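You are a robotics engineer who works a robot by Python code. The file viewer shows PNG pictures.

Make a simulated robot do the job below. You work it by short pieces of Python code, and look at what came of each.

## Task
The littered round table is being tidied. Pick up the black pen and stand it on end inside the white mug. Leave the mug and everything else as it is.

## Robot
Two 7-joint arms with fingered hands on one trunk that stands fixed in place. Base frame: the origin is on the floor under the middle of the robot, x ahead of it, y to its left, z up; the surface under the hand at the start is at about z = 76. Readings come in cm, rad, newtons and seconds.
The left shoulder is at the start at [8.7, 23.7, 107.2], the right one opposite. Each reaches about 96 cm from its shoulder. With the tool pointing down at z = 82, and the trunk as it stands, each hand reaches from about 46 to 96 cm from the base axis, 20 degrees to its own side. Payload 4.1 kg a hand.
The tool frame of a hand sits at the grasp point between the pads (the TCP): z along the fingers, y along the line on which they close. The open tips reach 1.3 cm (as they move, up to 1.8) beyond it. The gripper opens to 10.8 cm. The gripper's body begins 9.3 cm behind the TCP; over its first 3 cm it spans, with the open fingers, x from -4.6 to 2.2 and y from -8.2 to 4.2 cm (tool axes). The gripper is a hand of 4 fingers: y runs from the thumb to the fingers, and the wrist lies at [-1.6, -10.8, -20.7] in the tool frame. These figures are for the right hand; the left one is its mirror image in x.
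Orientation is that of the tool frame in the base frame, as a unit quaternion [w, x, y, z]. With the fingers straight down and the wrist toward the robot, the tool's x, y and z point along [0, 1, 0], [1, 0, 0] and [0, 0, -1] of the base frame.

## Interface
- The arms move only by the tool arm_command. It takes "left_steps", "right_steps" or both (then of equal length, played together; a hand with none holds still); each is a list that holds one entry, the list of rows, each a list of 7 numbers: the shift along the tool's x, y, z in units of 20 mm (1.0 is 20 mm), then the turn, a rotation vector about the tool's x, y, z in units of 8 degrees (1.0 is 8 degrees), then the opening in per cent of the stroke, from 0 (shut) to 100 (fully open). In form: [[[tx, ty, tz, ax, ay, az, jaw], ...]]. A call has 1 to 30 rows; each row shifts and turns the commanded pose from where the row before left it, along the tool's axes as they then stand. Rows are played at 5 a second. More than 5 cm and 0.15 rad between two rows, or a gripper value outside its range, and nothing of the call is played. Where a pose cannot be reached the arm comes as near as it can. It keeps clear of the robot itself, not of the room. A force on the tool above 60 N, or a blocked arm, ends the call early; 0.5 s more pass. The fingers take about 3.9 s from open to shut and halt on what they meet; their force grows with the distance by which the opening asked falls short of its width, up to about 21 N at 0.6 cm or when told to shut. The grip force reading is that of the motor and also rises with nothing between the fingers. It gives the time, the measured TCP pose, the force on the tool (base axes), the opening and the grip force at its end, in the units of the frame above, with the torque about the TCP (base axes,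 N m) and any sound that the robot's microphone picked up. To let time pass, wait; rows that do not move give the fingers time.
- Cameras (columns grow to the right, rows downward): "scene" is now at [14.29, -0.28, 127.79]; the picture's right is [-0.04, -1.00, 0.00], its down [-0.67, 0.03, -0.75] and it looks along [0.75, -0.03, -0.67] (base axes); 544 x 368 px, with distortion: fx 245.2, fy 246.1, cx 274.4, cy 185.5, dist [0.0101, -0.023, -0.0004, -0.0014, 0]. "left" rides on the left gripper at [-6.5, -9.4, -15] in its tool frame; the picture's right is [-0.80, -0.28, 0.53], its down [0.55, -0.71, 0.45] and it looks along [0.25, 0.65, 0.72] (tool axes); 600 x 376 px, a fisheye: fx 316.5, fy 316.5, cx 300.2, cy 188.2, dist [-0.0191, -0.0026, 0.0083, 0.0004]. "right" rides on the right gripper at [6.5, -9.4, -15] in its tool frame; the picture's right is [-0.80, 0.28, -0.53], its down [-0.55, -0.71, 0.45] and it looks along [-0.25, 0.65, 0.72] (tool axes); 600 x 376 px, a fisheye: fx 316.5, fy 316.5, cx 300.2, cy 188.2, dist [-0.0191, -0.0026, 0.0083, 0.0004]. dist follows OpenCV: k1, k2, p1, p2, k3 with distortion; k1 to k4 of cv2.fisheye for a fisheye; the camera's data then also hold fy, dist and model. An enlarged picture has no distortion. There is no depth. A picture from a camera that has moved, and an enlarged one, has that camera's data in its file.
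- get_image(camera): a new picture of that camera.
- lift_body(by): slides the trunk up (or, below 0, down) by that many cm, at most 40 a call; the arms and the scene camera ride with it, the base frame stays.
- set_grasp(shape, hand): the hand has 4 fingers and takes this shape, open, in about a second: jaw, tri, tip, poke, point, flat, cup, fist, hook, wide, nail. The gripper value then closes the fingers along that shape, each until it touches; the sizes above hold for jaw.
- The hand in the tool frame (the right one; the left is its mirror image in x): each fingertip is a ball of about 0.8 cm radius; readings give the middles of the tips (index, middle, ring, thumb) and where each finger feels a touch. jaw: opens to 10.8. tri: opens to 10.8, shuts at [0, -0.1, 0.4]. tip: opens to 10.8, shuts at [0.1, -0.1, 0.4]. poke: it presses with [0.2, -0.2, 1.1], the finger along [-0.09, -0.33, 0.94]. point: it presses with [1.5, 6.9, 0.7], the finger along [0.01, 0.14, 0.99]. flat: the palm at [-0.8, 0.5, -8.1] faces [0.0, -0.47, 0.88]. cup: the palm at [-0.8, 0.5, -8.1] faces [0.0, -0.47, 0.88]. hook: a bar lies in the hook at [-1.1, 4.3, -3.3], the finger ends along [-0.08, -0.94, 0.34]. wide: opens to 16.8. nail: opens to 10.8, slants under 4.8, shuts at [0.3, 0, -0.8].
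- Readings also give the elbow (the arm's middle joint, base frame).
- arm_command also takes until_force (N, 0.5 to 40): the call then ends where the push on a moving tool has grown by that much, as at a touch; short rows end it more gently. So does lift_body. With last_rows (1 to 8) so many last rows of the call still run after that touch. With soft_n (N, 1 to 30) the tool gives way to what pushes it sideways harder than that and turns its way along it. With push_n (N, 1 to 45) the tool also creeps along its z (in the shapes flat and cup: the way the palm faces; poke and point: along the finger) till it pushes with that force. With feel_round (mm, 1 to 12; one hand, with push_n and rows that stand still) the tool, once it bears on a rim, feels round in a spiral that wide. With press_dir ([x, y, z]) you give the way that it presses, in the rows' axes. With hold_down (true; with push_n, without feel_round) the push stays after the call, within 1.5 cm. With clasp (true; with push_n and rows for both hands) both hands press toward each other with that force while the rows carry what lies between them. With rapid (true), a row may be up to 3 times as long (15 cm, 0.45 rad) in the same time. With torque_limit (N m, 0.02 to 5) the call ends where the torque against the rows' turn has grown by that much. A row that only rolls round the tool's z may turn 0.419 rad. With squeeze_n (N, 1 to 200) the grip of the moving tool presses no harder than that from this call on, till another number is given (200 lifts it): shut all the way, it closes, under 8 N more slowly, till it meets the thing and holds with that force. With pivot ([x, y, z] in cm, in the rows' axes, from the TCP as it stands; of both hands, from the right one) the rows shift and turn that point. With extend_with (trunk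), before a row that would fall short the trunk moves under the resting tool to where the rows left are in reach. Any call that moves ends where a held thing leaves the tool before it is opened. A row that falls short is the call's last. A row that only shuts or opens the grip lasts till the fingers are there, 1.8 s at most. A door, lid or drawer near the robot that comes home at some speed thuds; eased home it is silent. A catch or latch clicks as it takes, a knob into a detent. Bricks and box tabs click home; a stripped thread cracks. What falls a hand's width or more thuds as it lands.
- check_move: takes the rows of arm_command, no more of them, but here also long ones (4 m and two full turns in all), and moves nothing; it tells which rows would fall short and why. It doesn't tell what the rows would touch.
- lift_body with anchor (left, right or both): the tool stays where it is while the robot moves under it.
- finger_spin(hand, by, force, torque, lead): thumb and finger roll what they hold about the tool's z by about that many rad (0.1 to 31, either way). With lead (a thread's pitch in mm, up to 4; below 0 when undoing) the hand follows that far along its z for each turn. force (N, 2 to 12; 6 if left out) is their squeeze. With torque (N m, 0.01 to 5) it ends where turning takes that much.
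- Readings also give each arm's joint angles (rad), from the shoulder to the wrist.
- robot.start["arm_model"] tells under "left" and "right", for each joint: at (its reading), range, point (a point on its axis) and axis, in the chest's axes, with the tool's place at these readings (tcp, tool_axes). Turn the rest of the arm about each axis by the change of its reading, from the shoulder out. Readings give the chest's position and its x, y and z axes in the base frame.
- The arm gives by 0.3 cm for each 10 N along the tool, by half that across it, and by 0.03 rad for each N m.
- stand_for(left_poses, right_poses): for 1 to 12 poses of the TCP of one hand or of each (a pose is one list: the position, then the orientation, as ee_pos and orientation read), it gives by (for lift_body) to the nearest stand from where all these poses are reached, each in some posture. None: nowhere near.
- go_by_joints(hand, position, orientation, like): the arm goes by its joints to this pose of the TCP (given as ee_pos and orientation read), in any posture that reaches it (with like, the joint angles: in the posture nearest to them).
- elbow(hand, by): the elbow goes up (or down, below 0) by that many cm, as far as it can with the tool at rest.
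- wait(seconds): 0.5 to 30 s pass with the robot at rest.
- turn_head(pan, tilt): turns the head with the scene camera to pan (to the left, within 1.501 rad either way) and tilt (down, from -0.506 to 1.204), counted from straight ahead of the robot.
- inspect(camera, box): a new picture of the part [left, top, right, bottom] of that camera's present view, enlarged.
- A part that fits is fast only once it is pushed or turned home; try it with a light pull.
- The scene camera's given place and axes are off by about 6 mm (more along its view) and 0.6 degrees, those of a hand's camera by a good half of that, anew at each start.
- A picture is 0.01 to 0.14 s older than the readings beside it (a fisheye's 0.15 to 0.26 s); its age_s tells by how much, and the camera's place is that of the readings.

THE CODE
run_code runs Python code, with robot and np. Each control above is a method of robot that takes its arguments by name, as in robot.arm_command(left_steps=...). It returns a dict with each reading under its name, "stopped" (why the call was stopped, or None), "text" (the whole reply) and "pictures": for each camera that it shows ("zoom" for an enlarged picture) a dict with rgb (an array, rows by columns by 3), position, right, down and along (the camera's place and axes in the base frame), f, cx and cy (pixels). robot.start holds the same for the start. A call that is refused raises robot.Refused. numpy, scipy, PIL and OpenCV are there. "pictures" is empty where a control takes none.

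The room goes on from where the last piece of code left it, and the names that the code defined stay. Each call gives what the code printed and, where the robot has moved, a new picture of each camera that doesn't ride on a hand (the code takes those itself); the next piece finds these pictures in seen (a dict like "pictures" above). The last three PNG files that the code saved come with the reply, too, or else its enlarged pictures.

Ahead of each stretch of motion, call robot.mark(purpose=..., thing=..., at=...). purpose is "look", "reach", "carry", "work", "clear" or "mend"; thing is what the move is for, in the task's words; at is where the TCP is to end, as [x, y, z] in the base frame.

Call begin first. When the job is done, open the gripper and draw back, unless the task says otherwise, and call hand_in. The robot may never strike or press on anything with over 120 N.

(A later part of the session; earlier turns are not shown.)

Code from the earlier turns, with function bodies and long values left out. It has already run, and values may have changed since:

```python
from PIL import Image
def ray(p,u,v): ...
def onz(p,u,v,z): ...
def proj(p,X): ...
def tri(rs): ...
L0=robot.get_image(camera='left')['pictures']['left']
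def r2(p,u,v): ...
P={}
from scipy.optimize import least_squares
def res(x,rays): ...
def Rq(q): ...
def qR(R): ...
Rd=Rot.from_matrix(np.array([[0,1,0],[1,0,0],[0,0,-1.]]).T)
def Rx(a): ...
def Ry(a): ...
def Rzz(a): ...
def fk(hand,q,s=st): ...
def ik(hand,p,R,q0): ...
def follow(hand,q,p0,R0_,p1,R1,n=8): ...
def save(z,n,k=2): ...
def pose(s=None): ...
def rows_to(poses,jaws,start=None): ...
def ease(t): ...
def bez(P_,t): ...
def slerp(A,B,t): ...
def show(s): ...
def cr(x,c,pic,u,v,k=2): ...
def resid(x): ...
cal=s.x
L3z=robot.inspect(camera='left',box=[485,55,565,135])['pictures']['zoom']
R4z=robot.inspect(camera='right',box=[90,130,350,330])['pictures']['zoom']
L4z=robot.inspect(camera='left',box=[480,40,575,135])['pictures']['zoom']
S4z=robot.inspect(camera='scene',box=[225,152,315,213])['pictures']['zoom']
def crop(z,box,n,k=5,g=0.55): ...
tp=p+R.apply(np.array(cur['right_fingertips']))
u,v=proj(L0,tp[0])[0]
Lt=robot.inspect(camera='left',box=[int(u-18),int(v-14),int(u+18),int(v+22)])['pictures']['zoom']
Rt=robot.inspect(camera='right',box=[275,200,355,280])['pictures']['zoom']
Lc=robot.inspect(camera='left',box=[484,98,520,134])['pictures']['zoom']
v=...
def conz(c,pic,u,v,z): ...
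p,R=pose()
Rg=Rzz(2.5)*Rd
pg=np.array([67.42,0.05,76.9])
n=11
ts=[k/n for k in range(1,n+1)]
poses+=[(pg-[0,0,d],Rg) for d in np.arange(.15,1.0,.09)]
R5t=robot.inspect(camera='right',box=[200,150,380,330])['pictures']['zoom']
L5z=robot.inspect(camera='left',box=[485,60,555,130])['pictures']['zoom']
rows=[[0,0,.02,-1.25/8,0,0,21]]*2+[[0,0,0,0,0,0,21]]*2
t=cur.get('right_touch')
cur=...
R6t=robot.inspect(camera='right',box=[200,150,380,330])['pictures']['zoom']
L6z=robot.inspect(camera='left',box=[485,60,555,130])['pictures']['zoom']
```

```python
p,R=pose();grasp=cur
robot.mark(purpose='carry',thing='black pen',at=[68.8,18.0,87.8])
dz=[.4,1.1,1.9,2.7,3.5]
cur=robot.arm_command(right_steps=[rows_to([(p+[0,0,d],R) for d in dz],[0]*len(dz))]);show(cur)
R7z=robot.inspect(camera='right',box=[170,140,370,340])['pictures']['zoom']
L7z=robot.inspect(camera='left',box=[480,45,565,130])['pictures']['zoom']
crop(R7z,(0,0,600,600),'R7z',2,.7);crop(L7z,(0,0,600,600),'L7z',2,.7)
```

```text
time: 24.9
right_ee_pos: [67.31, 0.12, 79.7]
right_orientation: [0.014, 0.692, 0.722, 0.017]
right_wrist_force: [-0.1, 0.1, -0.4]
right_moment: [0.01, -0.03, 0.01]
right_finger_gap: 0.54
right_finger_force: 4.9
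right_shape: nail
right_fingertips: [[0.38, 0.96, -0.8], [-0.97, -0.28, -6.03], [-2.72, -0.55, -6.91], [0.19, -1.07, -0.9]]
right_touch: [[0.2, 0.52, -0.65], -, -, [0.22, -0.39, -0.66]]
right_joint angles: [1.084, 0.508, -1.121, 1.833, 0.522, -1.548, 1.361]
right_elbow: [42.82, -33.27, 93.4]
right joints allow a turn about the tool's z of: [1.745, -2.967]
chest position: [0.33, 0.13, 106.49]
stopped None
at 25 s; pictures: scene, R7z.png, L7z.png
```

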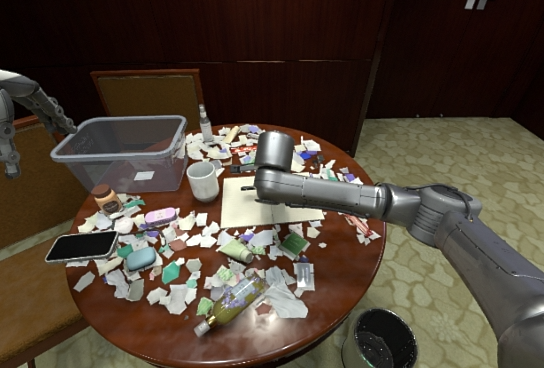

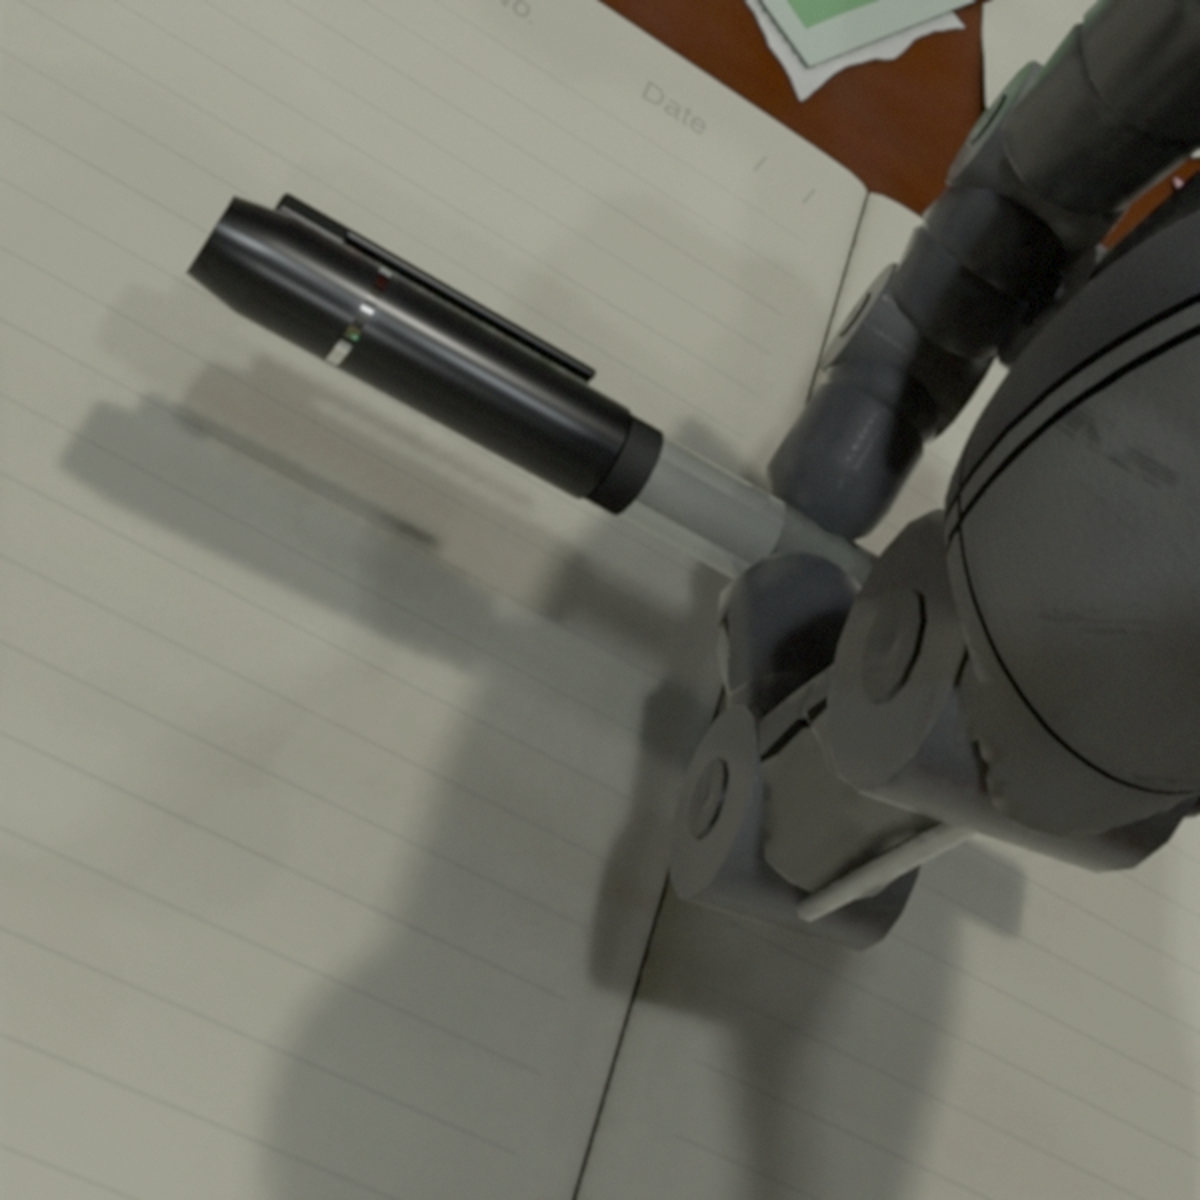

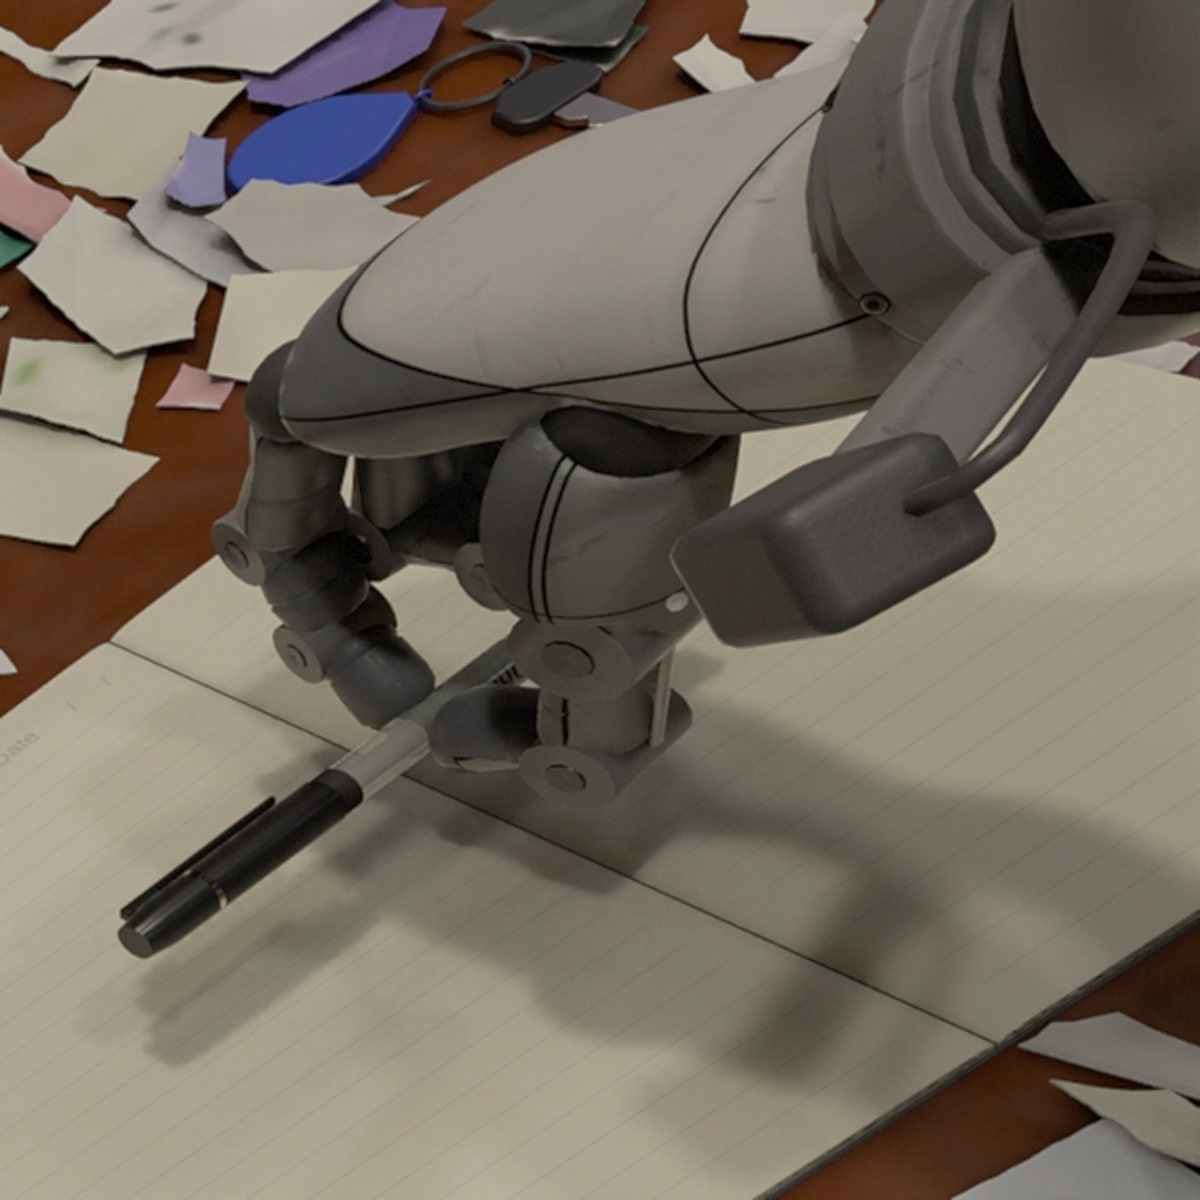

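```python
p,R=pose()
capT=R.inv().apply(tri([cr(cal,1,L7z,134,939),cr(cal,2,R7z,213,235)])[0]-p)
mouT=R.inv().apply(tri([cr(cal,1,L7z,347,787),cr(cal,2,R7z,642,473)])[0]-p)
print(capT,mouT)
mug=cal[18:21].copy()
Rm=Rzz(80)*Rx(-72)*Rd
fw=Rzz(-10).apply([1,0,0]);pin=np.array([.25,.05,-.45])
pf=mug+fw*1.1+[0,0,1.3]-Rm.apply(pin)
pa=pf+[0,0,6.6]
n=18;ts=[ease(k/n) for k in range(1,n+1)]
poses=[(bez([p,p+[0,0,15],pa+[0,-3,6],pa],t),slerp(R,Rm,t)) for t in ts]
rows=rows_to(poses,[0]*n)
def dm(X): return np.hypot(max(0,np.linalg.norm(X[:2]-mug[:2])-4),max(0,X[2]-mug[2]))
cl=[(round(dm(a_+B.apply(capT)),1),round(dm(a_+B.apply([6.5,-9.4,-15])),1)) for a_,B in poses];print(np.array(cl).T)
print(pf,pa,pa+Rm.apply(capT),np.linalg.norm(np.array(rows)[:,3:6],axis=1).max()*8)
ck=robot.check_move(right_steps=[rows+rows_to([(pf,Rm)],[0],(pa,Rm))])['text'];print(ck)
if ck.startswith('every row') and min(c[0] for c in cl[:-3])>1.5:
    robot.mark(purpose='carry',thing='black pen',at=[float(v) for v in pf])
    cur=robot.arm_command(right_steps=[rows]);show(cur)
    R8=robot.get_image(camera='right')['pictures']['right']
    L8z=robot.inspect(camera='left',box=[360,35,500,175])['pictures']['zoom']
    S8z=robot.inspect(camera='scene',box=[140,115,275,207])['pictures']['zoom']
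    save(R8,'R8');save(L8z,'L8z');save(S8z,'S8z')
```

```text
[ 7.116 -0.179 -0.516] [ 2.2   -0.071 -0.731]
[[ 6.9  6.9  6.9  6.6  6.2  5.7  5.5  5.5  5.5  5.4  5.3  4.9  4.3  3.6
   2.8  2.1  1.6  1.4]
 [15.4 16.  16.9 18.  19.  19.9 20.5 20.8 20.8 20.4 19.7 18.8 17.8 16.9
  16.  15.4 15.  14.9]]
[70.405 17.616 87.393] [70.405 17.616 93.993] [67.726 17.907 87.385] 8.360719167620399
every row is in reach
right fingertips at the last pose, as now bent (base frame): [[69.9, 18.7, 87.4], [65.1, 18.2, 90.2], [64.8, 18.0, 92.1], [69.5, 16.7, 87.5]]
time: 29.1
right_ee_pos: [70.66, 17.47, 94.01]
right_orientation: [0.585, 0.07, 0.806, -0.052]
right_wrist_force: [0.0, 0.6, -0.1]
right_moment: [-0.06, 0.02, 0.02]
right_finger_gap: 0.53
right_finger_force: 4.9
right_shape: nail
right_fingertips: [[0.38, 0.96, -0.8], [-0.97, -0.28, -6.03], [-2.72, -0.55, -6.91], [0.19, -1.07, -0.9]]
right_touch: [[0.23, 0.47, -0.58], -, -, [0.14, -0.43, -0.68]]
right_joint angles: [1.571, 0.379, -1.644, 1.7, 0.063, -1.079, 0.487]
right_elbow: [47.79, -23.21, 108.18]
right joints allow a turn about the tool's z of: [2.094, -1.396]
chest position: [0.46, 0.24, 106.41]
stopped None
at 29 s; pictures: scene, R8.png, L8z.png, S8z.png
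```

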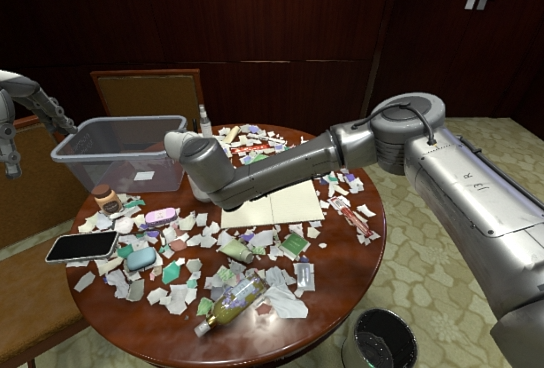

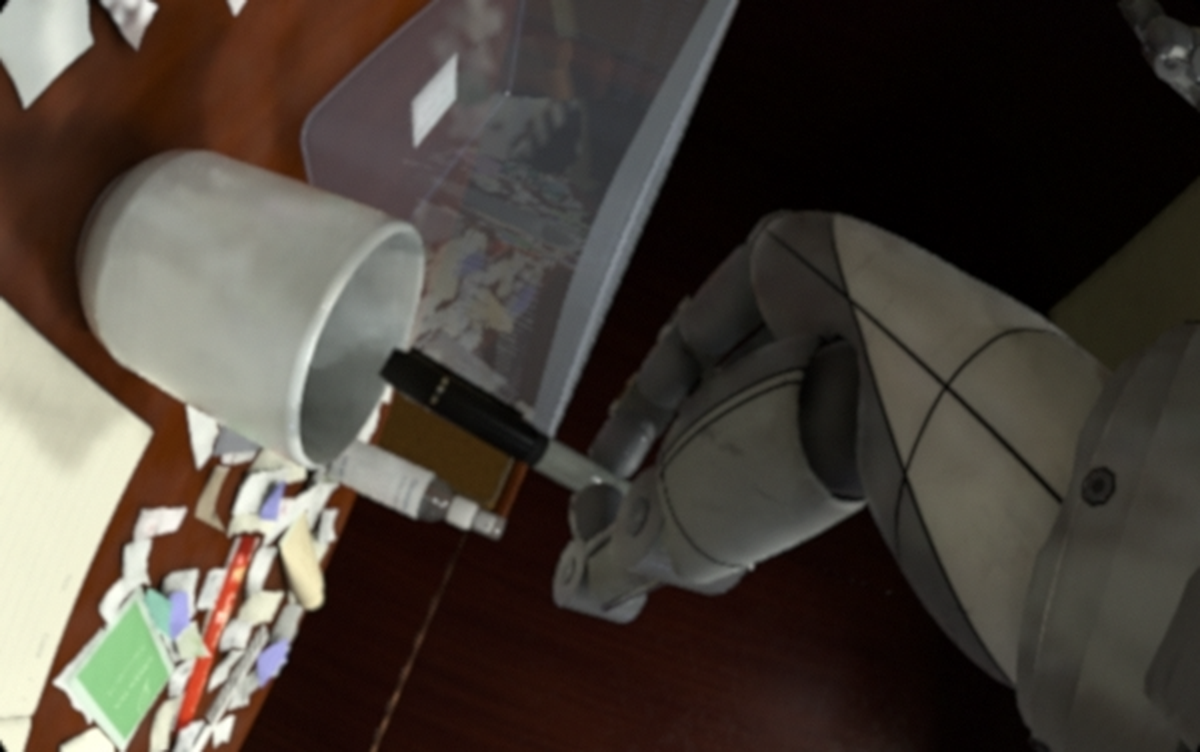

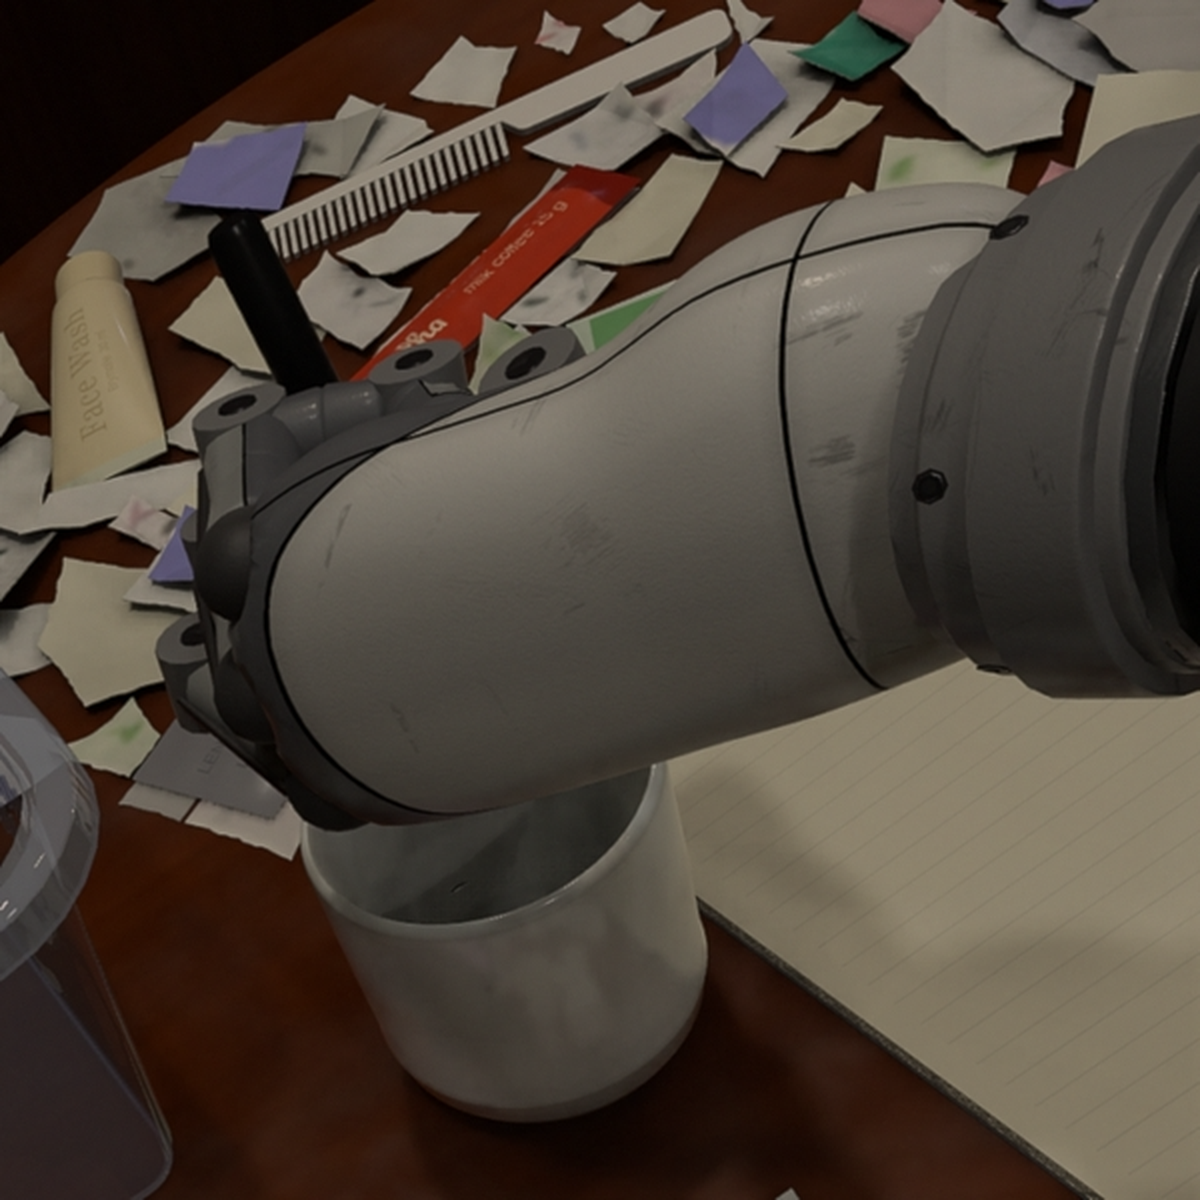

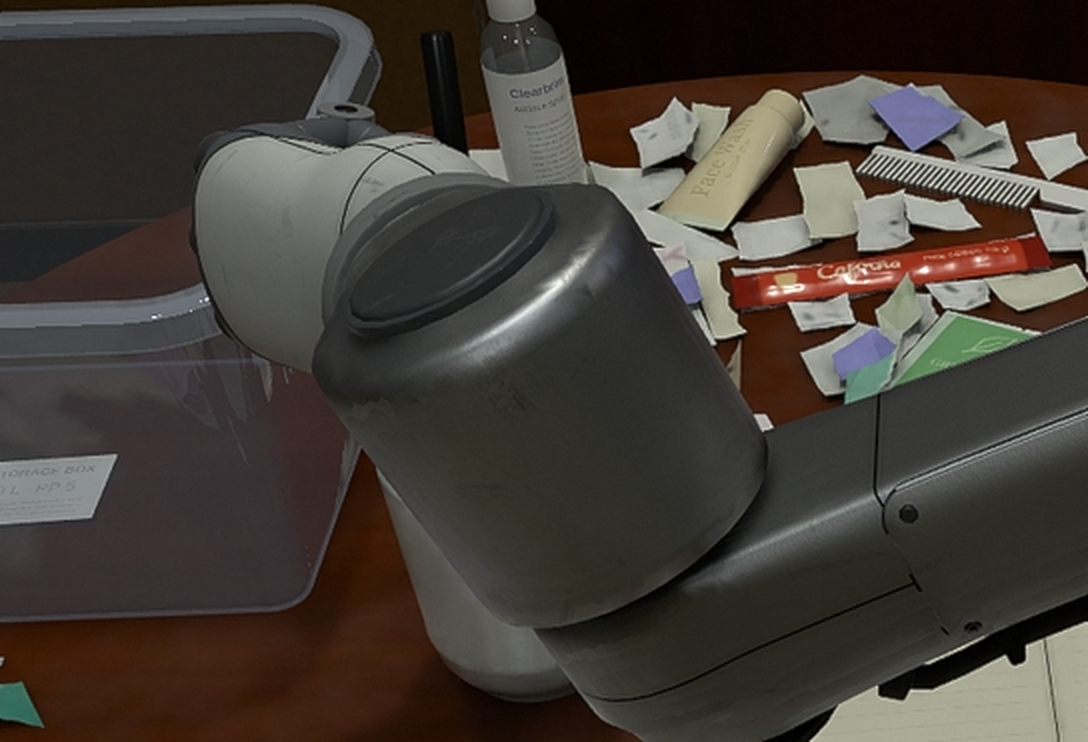

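```python
rim8=[(2,R8,*q) for q in [(400,229),(372,245),(337,290),(310,345),(297,400),(299,445),(315,466),(345,448),(370,412),(412,330),(421,280),(419,240)]]
def f(x):
    r=[]
    for ob in rim8:
        o,d=cr(cal,*ob);r.append(np.linalg.norm((o+d*(x[2]-o[2])/d[2])[:2]-x[:2])-3.71)
    return r
s=least_squares(f,mug);print(s.x,np.round(s.fun,2))
p,R=pose();print(proj(R8,p+R.apply(capT))*2,p+R.apply(capT))
print('tail',tri([cr(cal,1,L8z,235,232),cr(cal,0,S8z,437,35)]))
q=np.array(cur['right_joint angles']);q2,e=ik('right',pf,Rm,q);print(fk('right',q2)[2])
L8=robot.get_image(camera='left')['pictures']['left'];save(L8,'L8')
```

```text
[69.142 18.233 86.016] [-0.03  0.    0.    0.05 -0.01 -0.04  0.07  0.01 -0.19  0.24 -0.09 -0.05]
[[392.405 363.388]] [67.973 17.75  87.404]
tail (array([72.116, 17.573, 99.617]), [np.float64(0.026766654516698338), np.float64(0.026766654516695895)])
[[  7.037 -16.591 106.488]
 [  9.206 -23.381 108.353]
 [ 20.623 -23.951 107.269]
 [ 47.285 -22.406 103.413]
 [ 50.089 -12.842  98.701]
 [ 49.631  10.289  95.327]
 [ 54.329  12.823  93.969]]
at 29 s; pictures: L8.png
```

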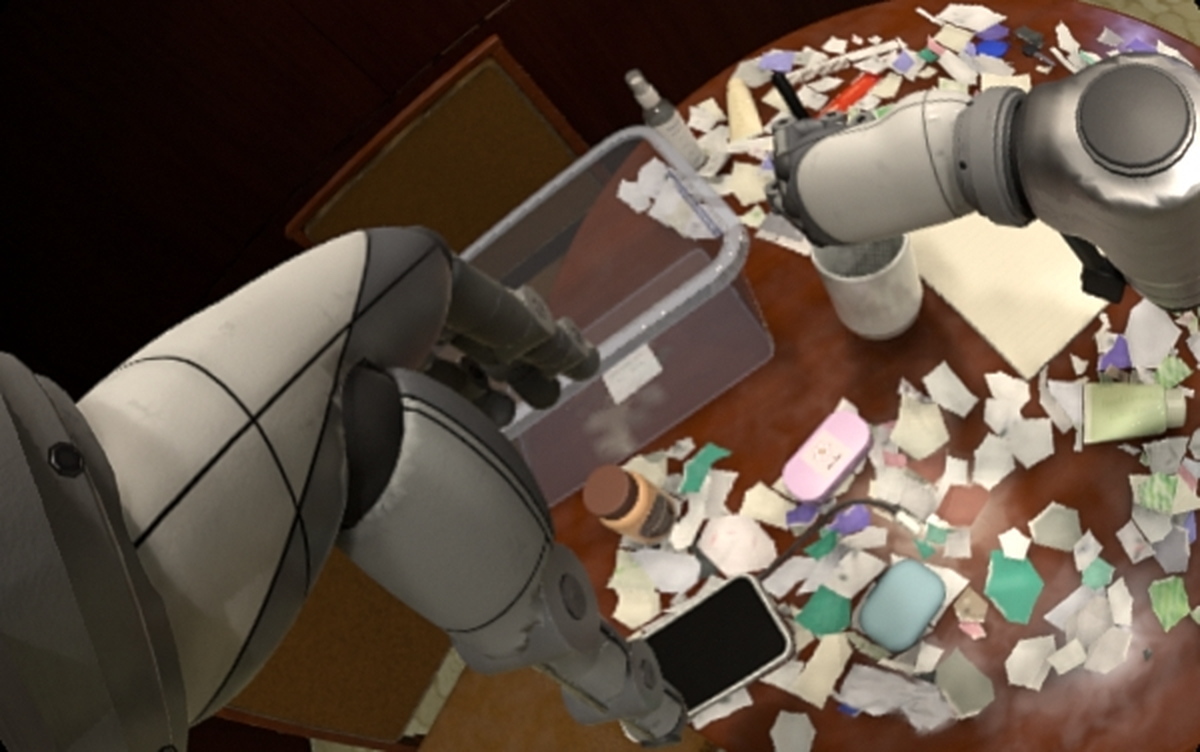

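```python
p,R=pose()
pf2=np.array([70.6,17.8,87.4])
robot.mark(purpose='carry',thing='black pen',at=[float(v) for v in pf2])
fr=np.cumsum([.25]+[.48]*12+[.35,.2,.1]);fr/=fr[-1]
cur=robot.arm_command(right_steps=[rows_to([(p+(pf2-p)*t,R) for t in fr],[0]*len(fr))],until_force=2.5);show(cur)
R9=robot.get_image(camera='right')['pictures']['right'];save(R9,'R9')
R9z=robot.inspect(camera='right',box=[190,120,380,310])['pictures']['zoom'];crop(R9z,(0,0,600,600),'R9z',2,.7)
```

```text
time: 32.6
right_ee_pos: [70.49, 17.83, 87.46]
right_orientation: [0.585, 0.07, 0.806, -0.052]
right_wrist_force: [0.3, -0.1, -0.2]
right_moment: [-0.01, 0.01, 0.01]
right_finger_gap: 0.54
right_finger_force: 4.9
right_shape: nail
right_fingertips: [[0.38, 0.96, -0.8], [-0.97, -0.28, -6.03], [-2.66, -0.53, -6.85], [0.19, -1.07, -0.9]]
right_touch: [[0.26, 0.49, -0.62], -, -, [0.22, -0.42, -0.73]]
right_joint angles: [1.468, 0.321, -1.695, 1.62, -0.063, -1.063, 0.539]
right_elbow: [47.25, -22.52, 103.3]
right joints allow a turn about the tool's z of: [1.92, -1.222]
chest position: [0.5, 0.09, 106.27]
stopped None
at 33 s; pictures: scene, R9.png, R9z.png
```

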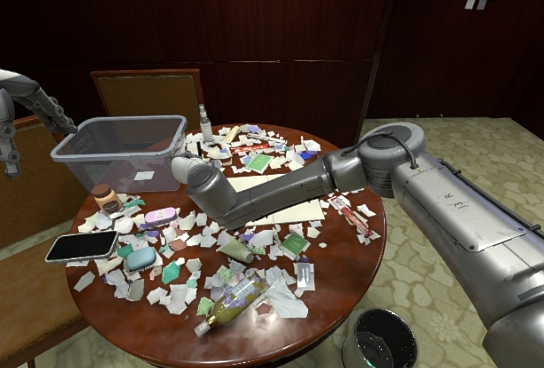

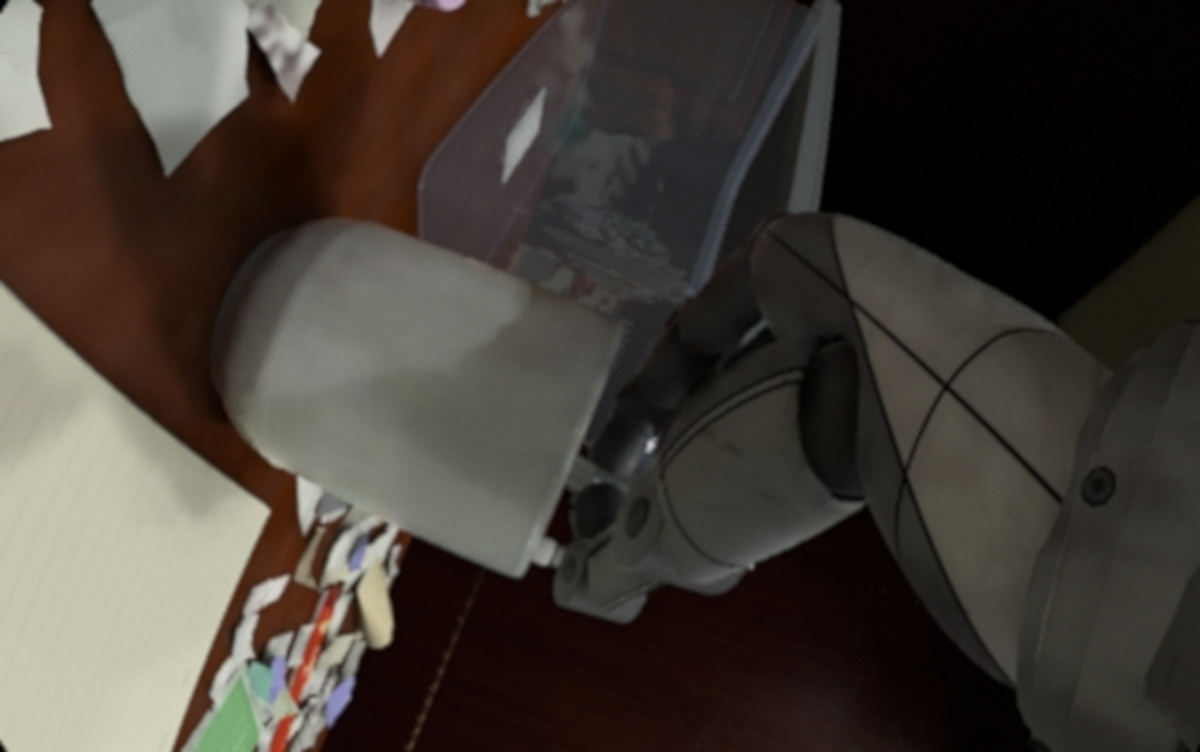

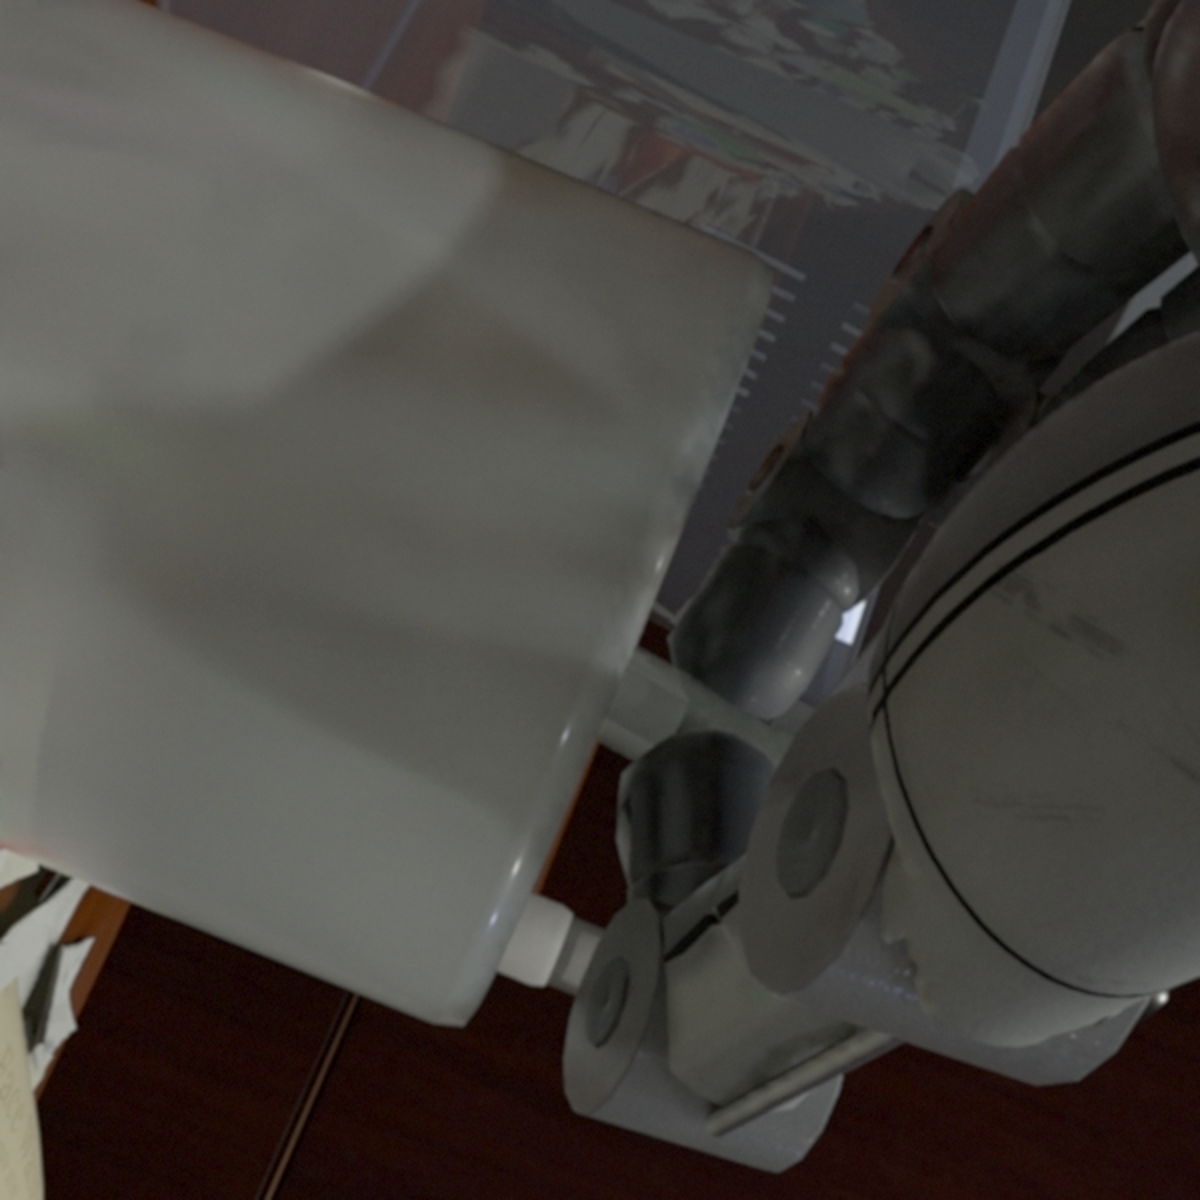

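```python
robot.mark(purpose='clear',thing='black pen',at=[62,9,100])
cur=robot.arm_command(right_steps=[[[0,0,0,0,0,0,j] for j in (13,20,20)]]);show(cur)
R10z=robot.inspect(camera='right',box=[190,120,380,310])['pictures']['zoom'];crop(R10z,(0,0,600,600),'R10z',2,.7)
L10z=robot.inspect(camera='left',box=[360,45,500,185])['pictures']['zoom'];crop(L10z,(0,0,600,600),'L10z',1,.7)
```

```text
time: 34.4
right_ee_pos: [70.49, 17.83, 87.47]
right_orientation: [0.585, 0.07, 0.806, -0.052]
right_wrist_force: [-0.4, -0.1, 0.0]
right_mean force: [0.01, -0.08, -0.02]
right_moment: [-0.01, -0.01, -0.02]
right_finger_gap: 2.27
right_finger_force: 0.1
right_shape: nail
right_fingertips: [[0.19, 1.81, -0.78], [-0.99, -0.44, -5.08], [-2.7, -0.67, -6.01], [0.03, -1.94, -0.89]]
right_joint angles: [1.468, 0.321, -1.695, 1.62, -0.063, -1.063, 0.539]
right_elbow: [47.25, -22.52, 103.3]
right joints allow a turn about the tool's z of: [1.92, -1.222]
chest position: [0.5, 0.09, 106.27]
stopped None
at 34 s; pictures: scene, R10z.png, L10z.png
```

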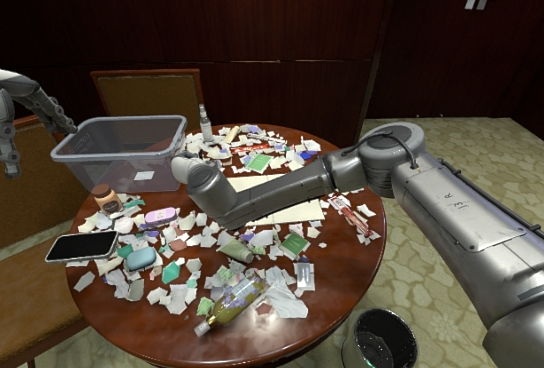

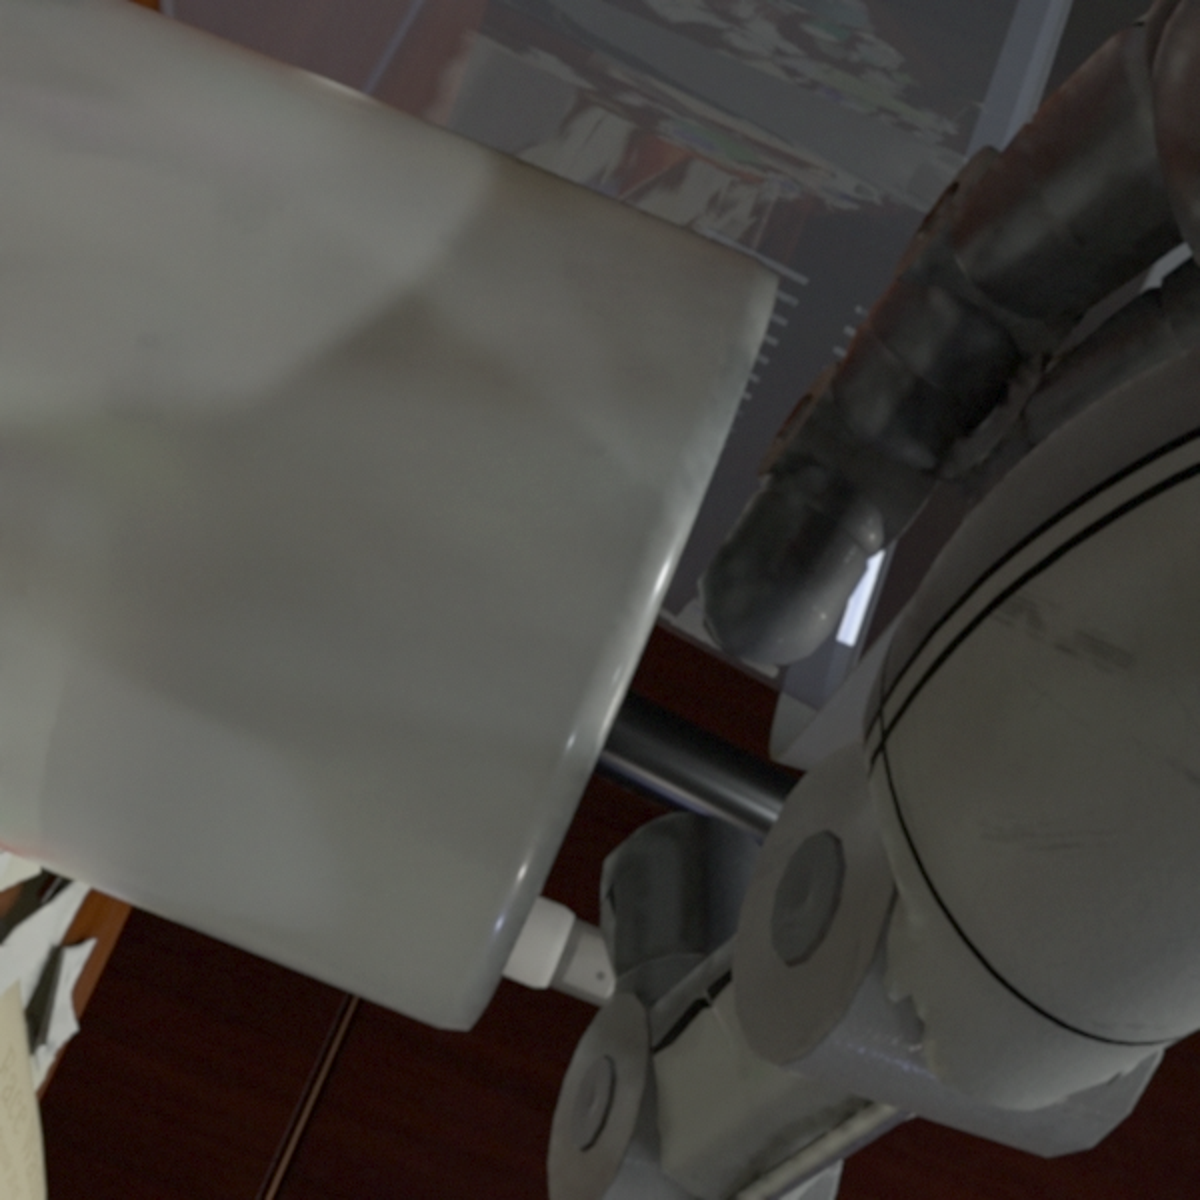

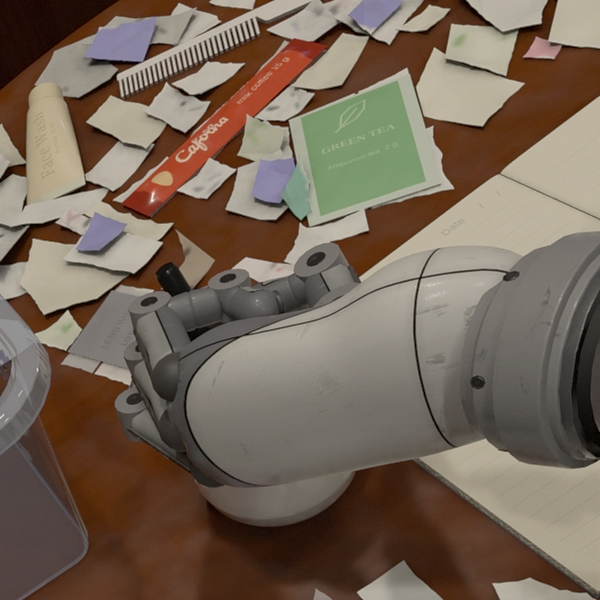

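```python
p,R=pose()
pe=np.array([64,5,102.]);Re=slerp(R,Rd,0.4)
robot.mark(purpose='clear',thing='black pen',at=[64,5,102])
n=15;ts=[ease(k/n) for k in range(1,n+1)]
poses=[(bez([p,p-fw*4+[0,0,5],p-fw*6+[0,-2,13],pe],t),slerp(R,Re,max(0,(t-.2)/.8))) for t in ts]
rows=rows_to(poses,[float(np.clip(20+(k-3)*80/11,20,100)) for k in range(1,n+1)])
ck=robot.check_move(right_steps=[rows])['text'];print(ck)
if ck.startswith('every row'):
    cur=robot.arm_command(right_steps=[rows]);show(cur)
Sf=robot.inspect(camera='scene',box=[165,152,245,210])['pictures']['zoom'];save(Sf,'Sf',1)
Lf=robot.inspect(camera='left',box=[375,70,495,180])['pictures']['zoom'];crop(Lf,(0,0,600,600),'Lf',2,.7)
Lw=robot.get_image(camera='left')['pictures']['left'];save(Lw,'Lw')
```

```text
every row is in reach
right fingertips at the last pose, as now bent (base frame): [[64.6, 6.7, 102.7], [61.0, 5.9, 106.1], [61.0, 4.9, 107.8], [62.2, 3.9, 102.1]]
time: 37.9
right_ee_pos: [64.0, 5.11, 101.98]
right_orientation: [0.385, 0.363, 0.848, -0.032]
right_wrist_force: [1.1, 0.6, -0.8]
right_moment: [0.01, -0.01, -0.01]
right_finger_gap: 9.72
right_finger_force: 0.1
right_shape: nail
right_fingertips: [[-0.03, 5.6, 0.42], [-0.99, -0.44, -5.08], [-2.7, -0.67, -6.01], [-0.74, -5.74, 0.24]]
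right_joint angles: [1.518, 0.567, -1.255, 2.096, 0.469, -1.625, 0.757]
right_elbow: [46.7, -30.51, 109.34]
right joints allow a turn about the tool's z of: [0.698, -3.491]
chest position: [0.48, 0.04, 106.24]
stopped None
at 41 s; pictures: scene, Sf.png, Lf.png, Lw.png
```

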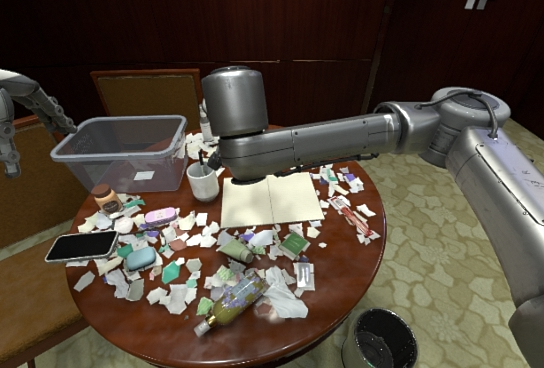

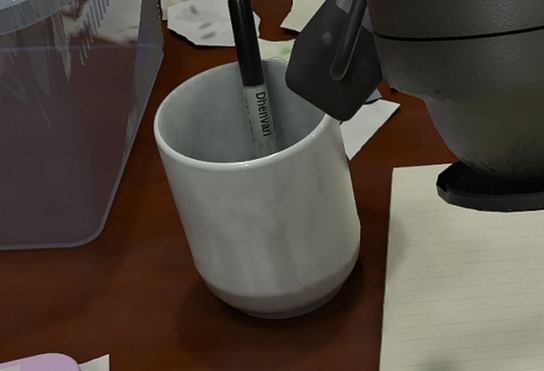

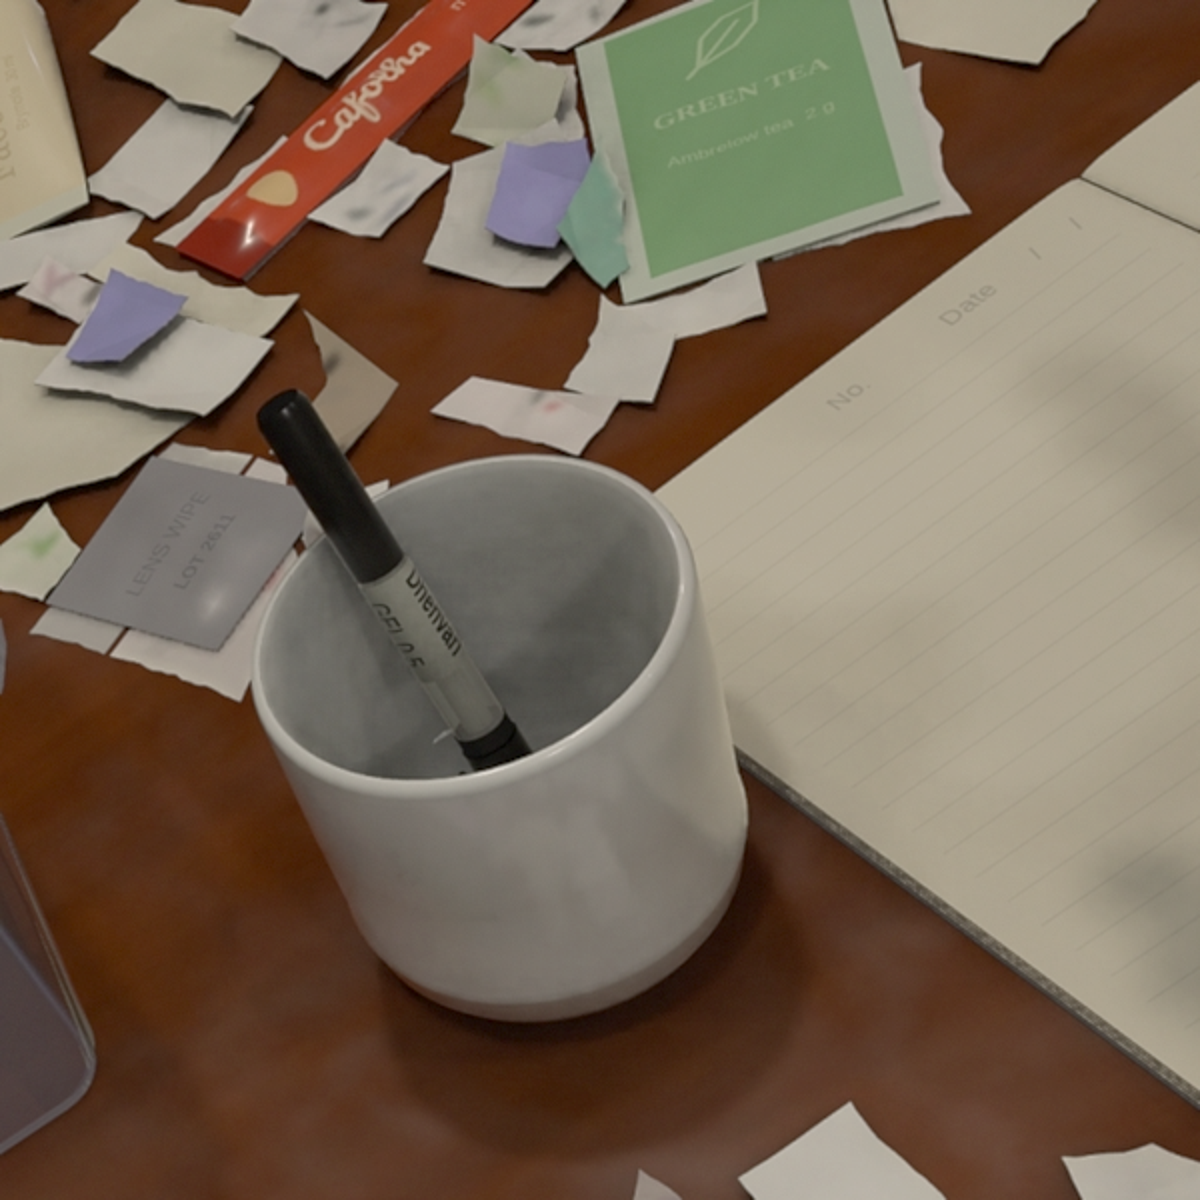

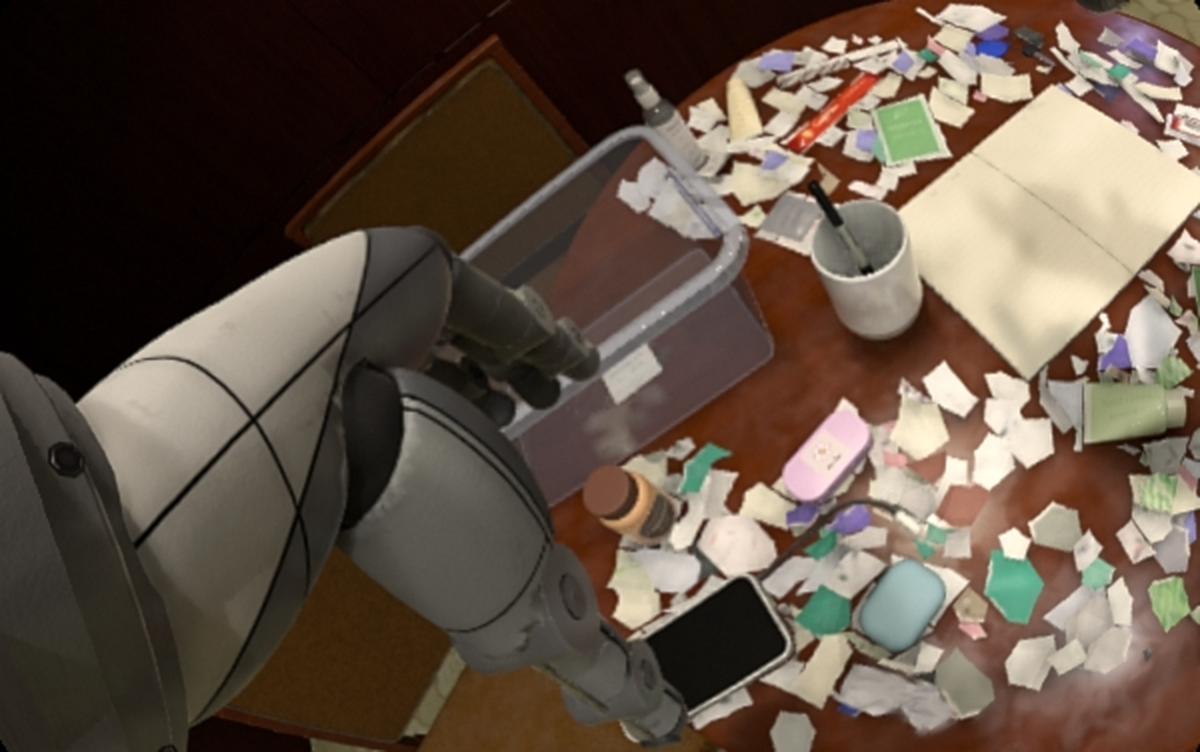

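Request:
hand_in()

```text
Handed in.
```

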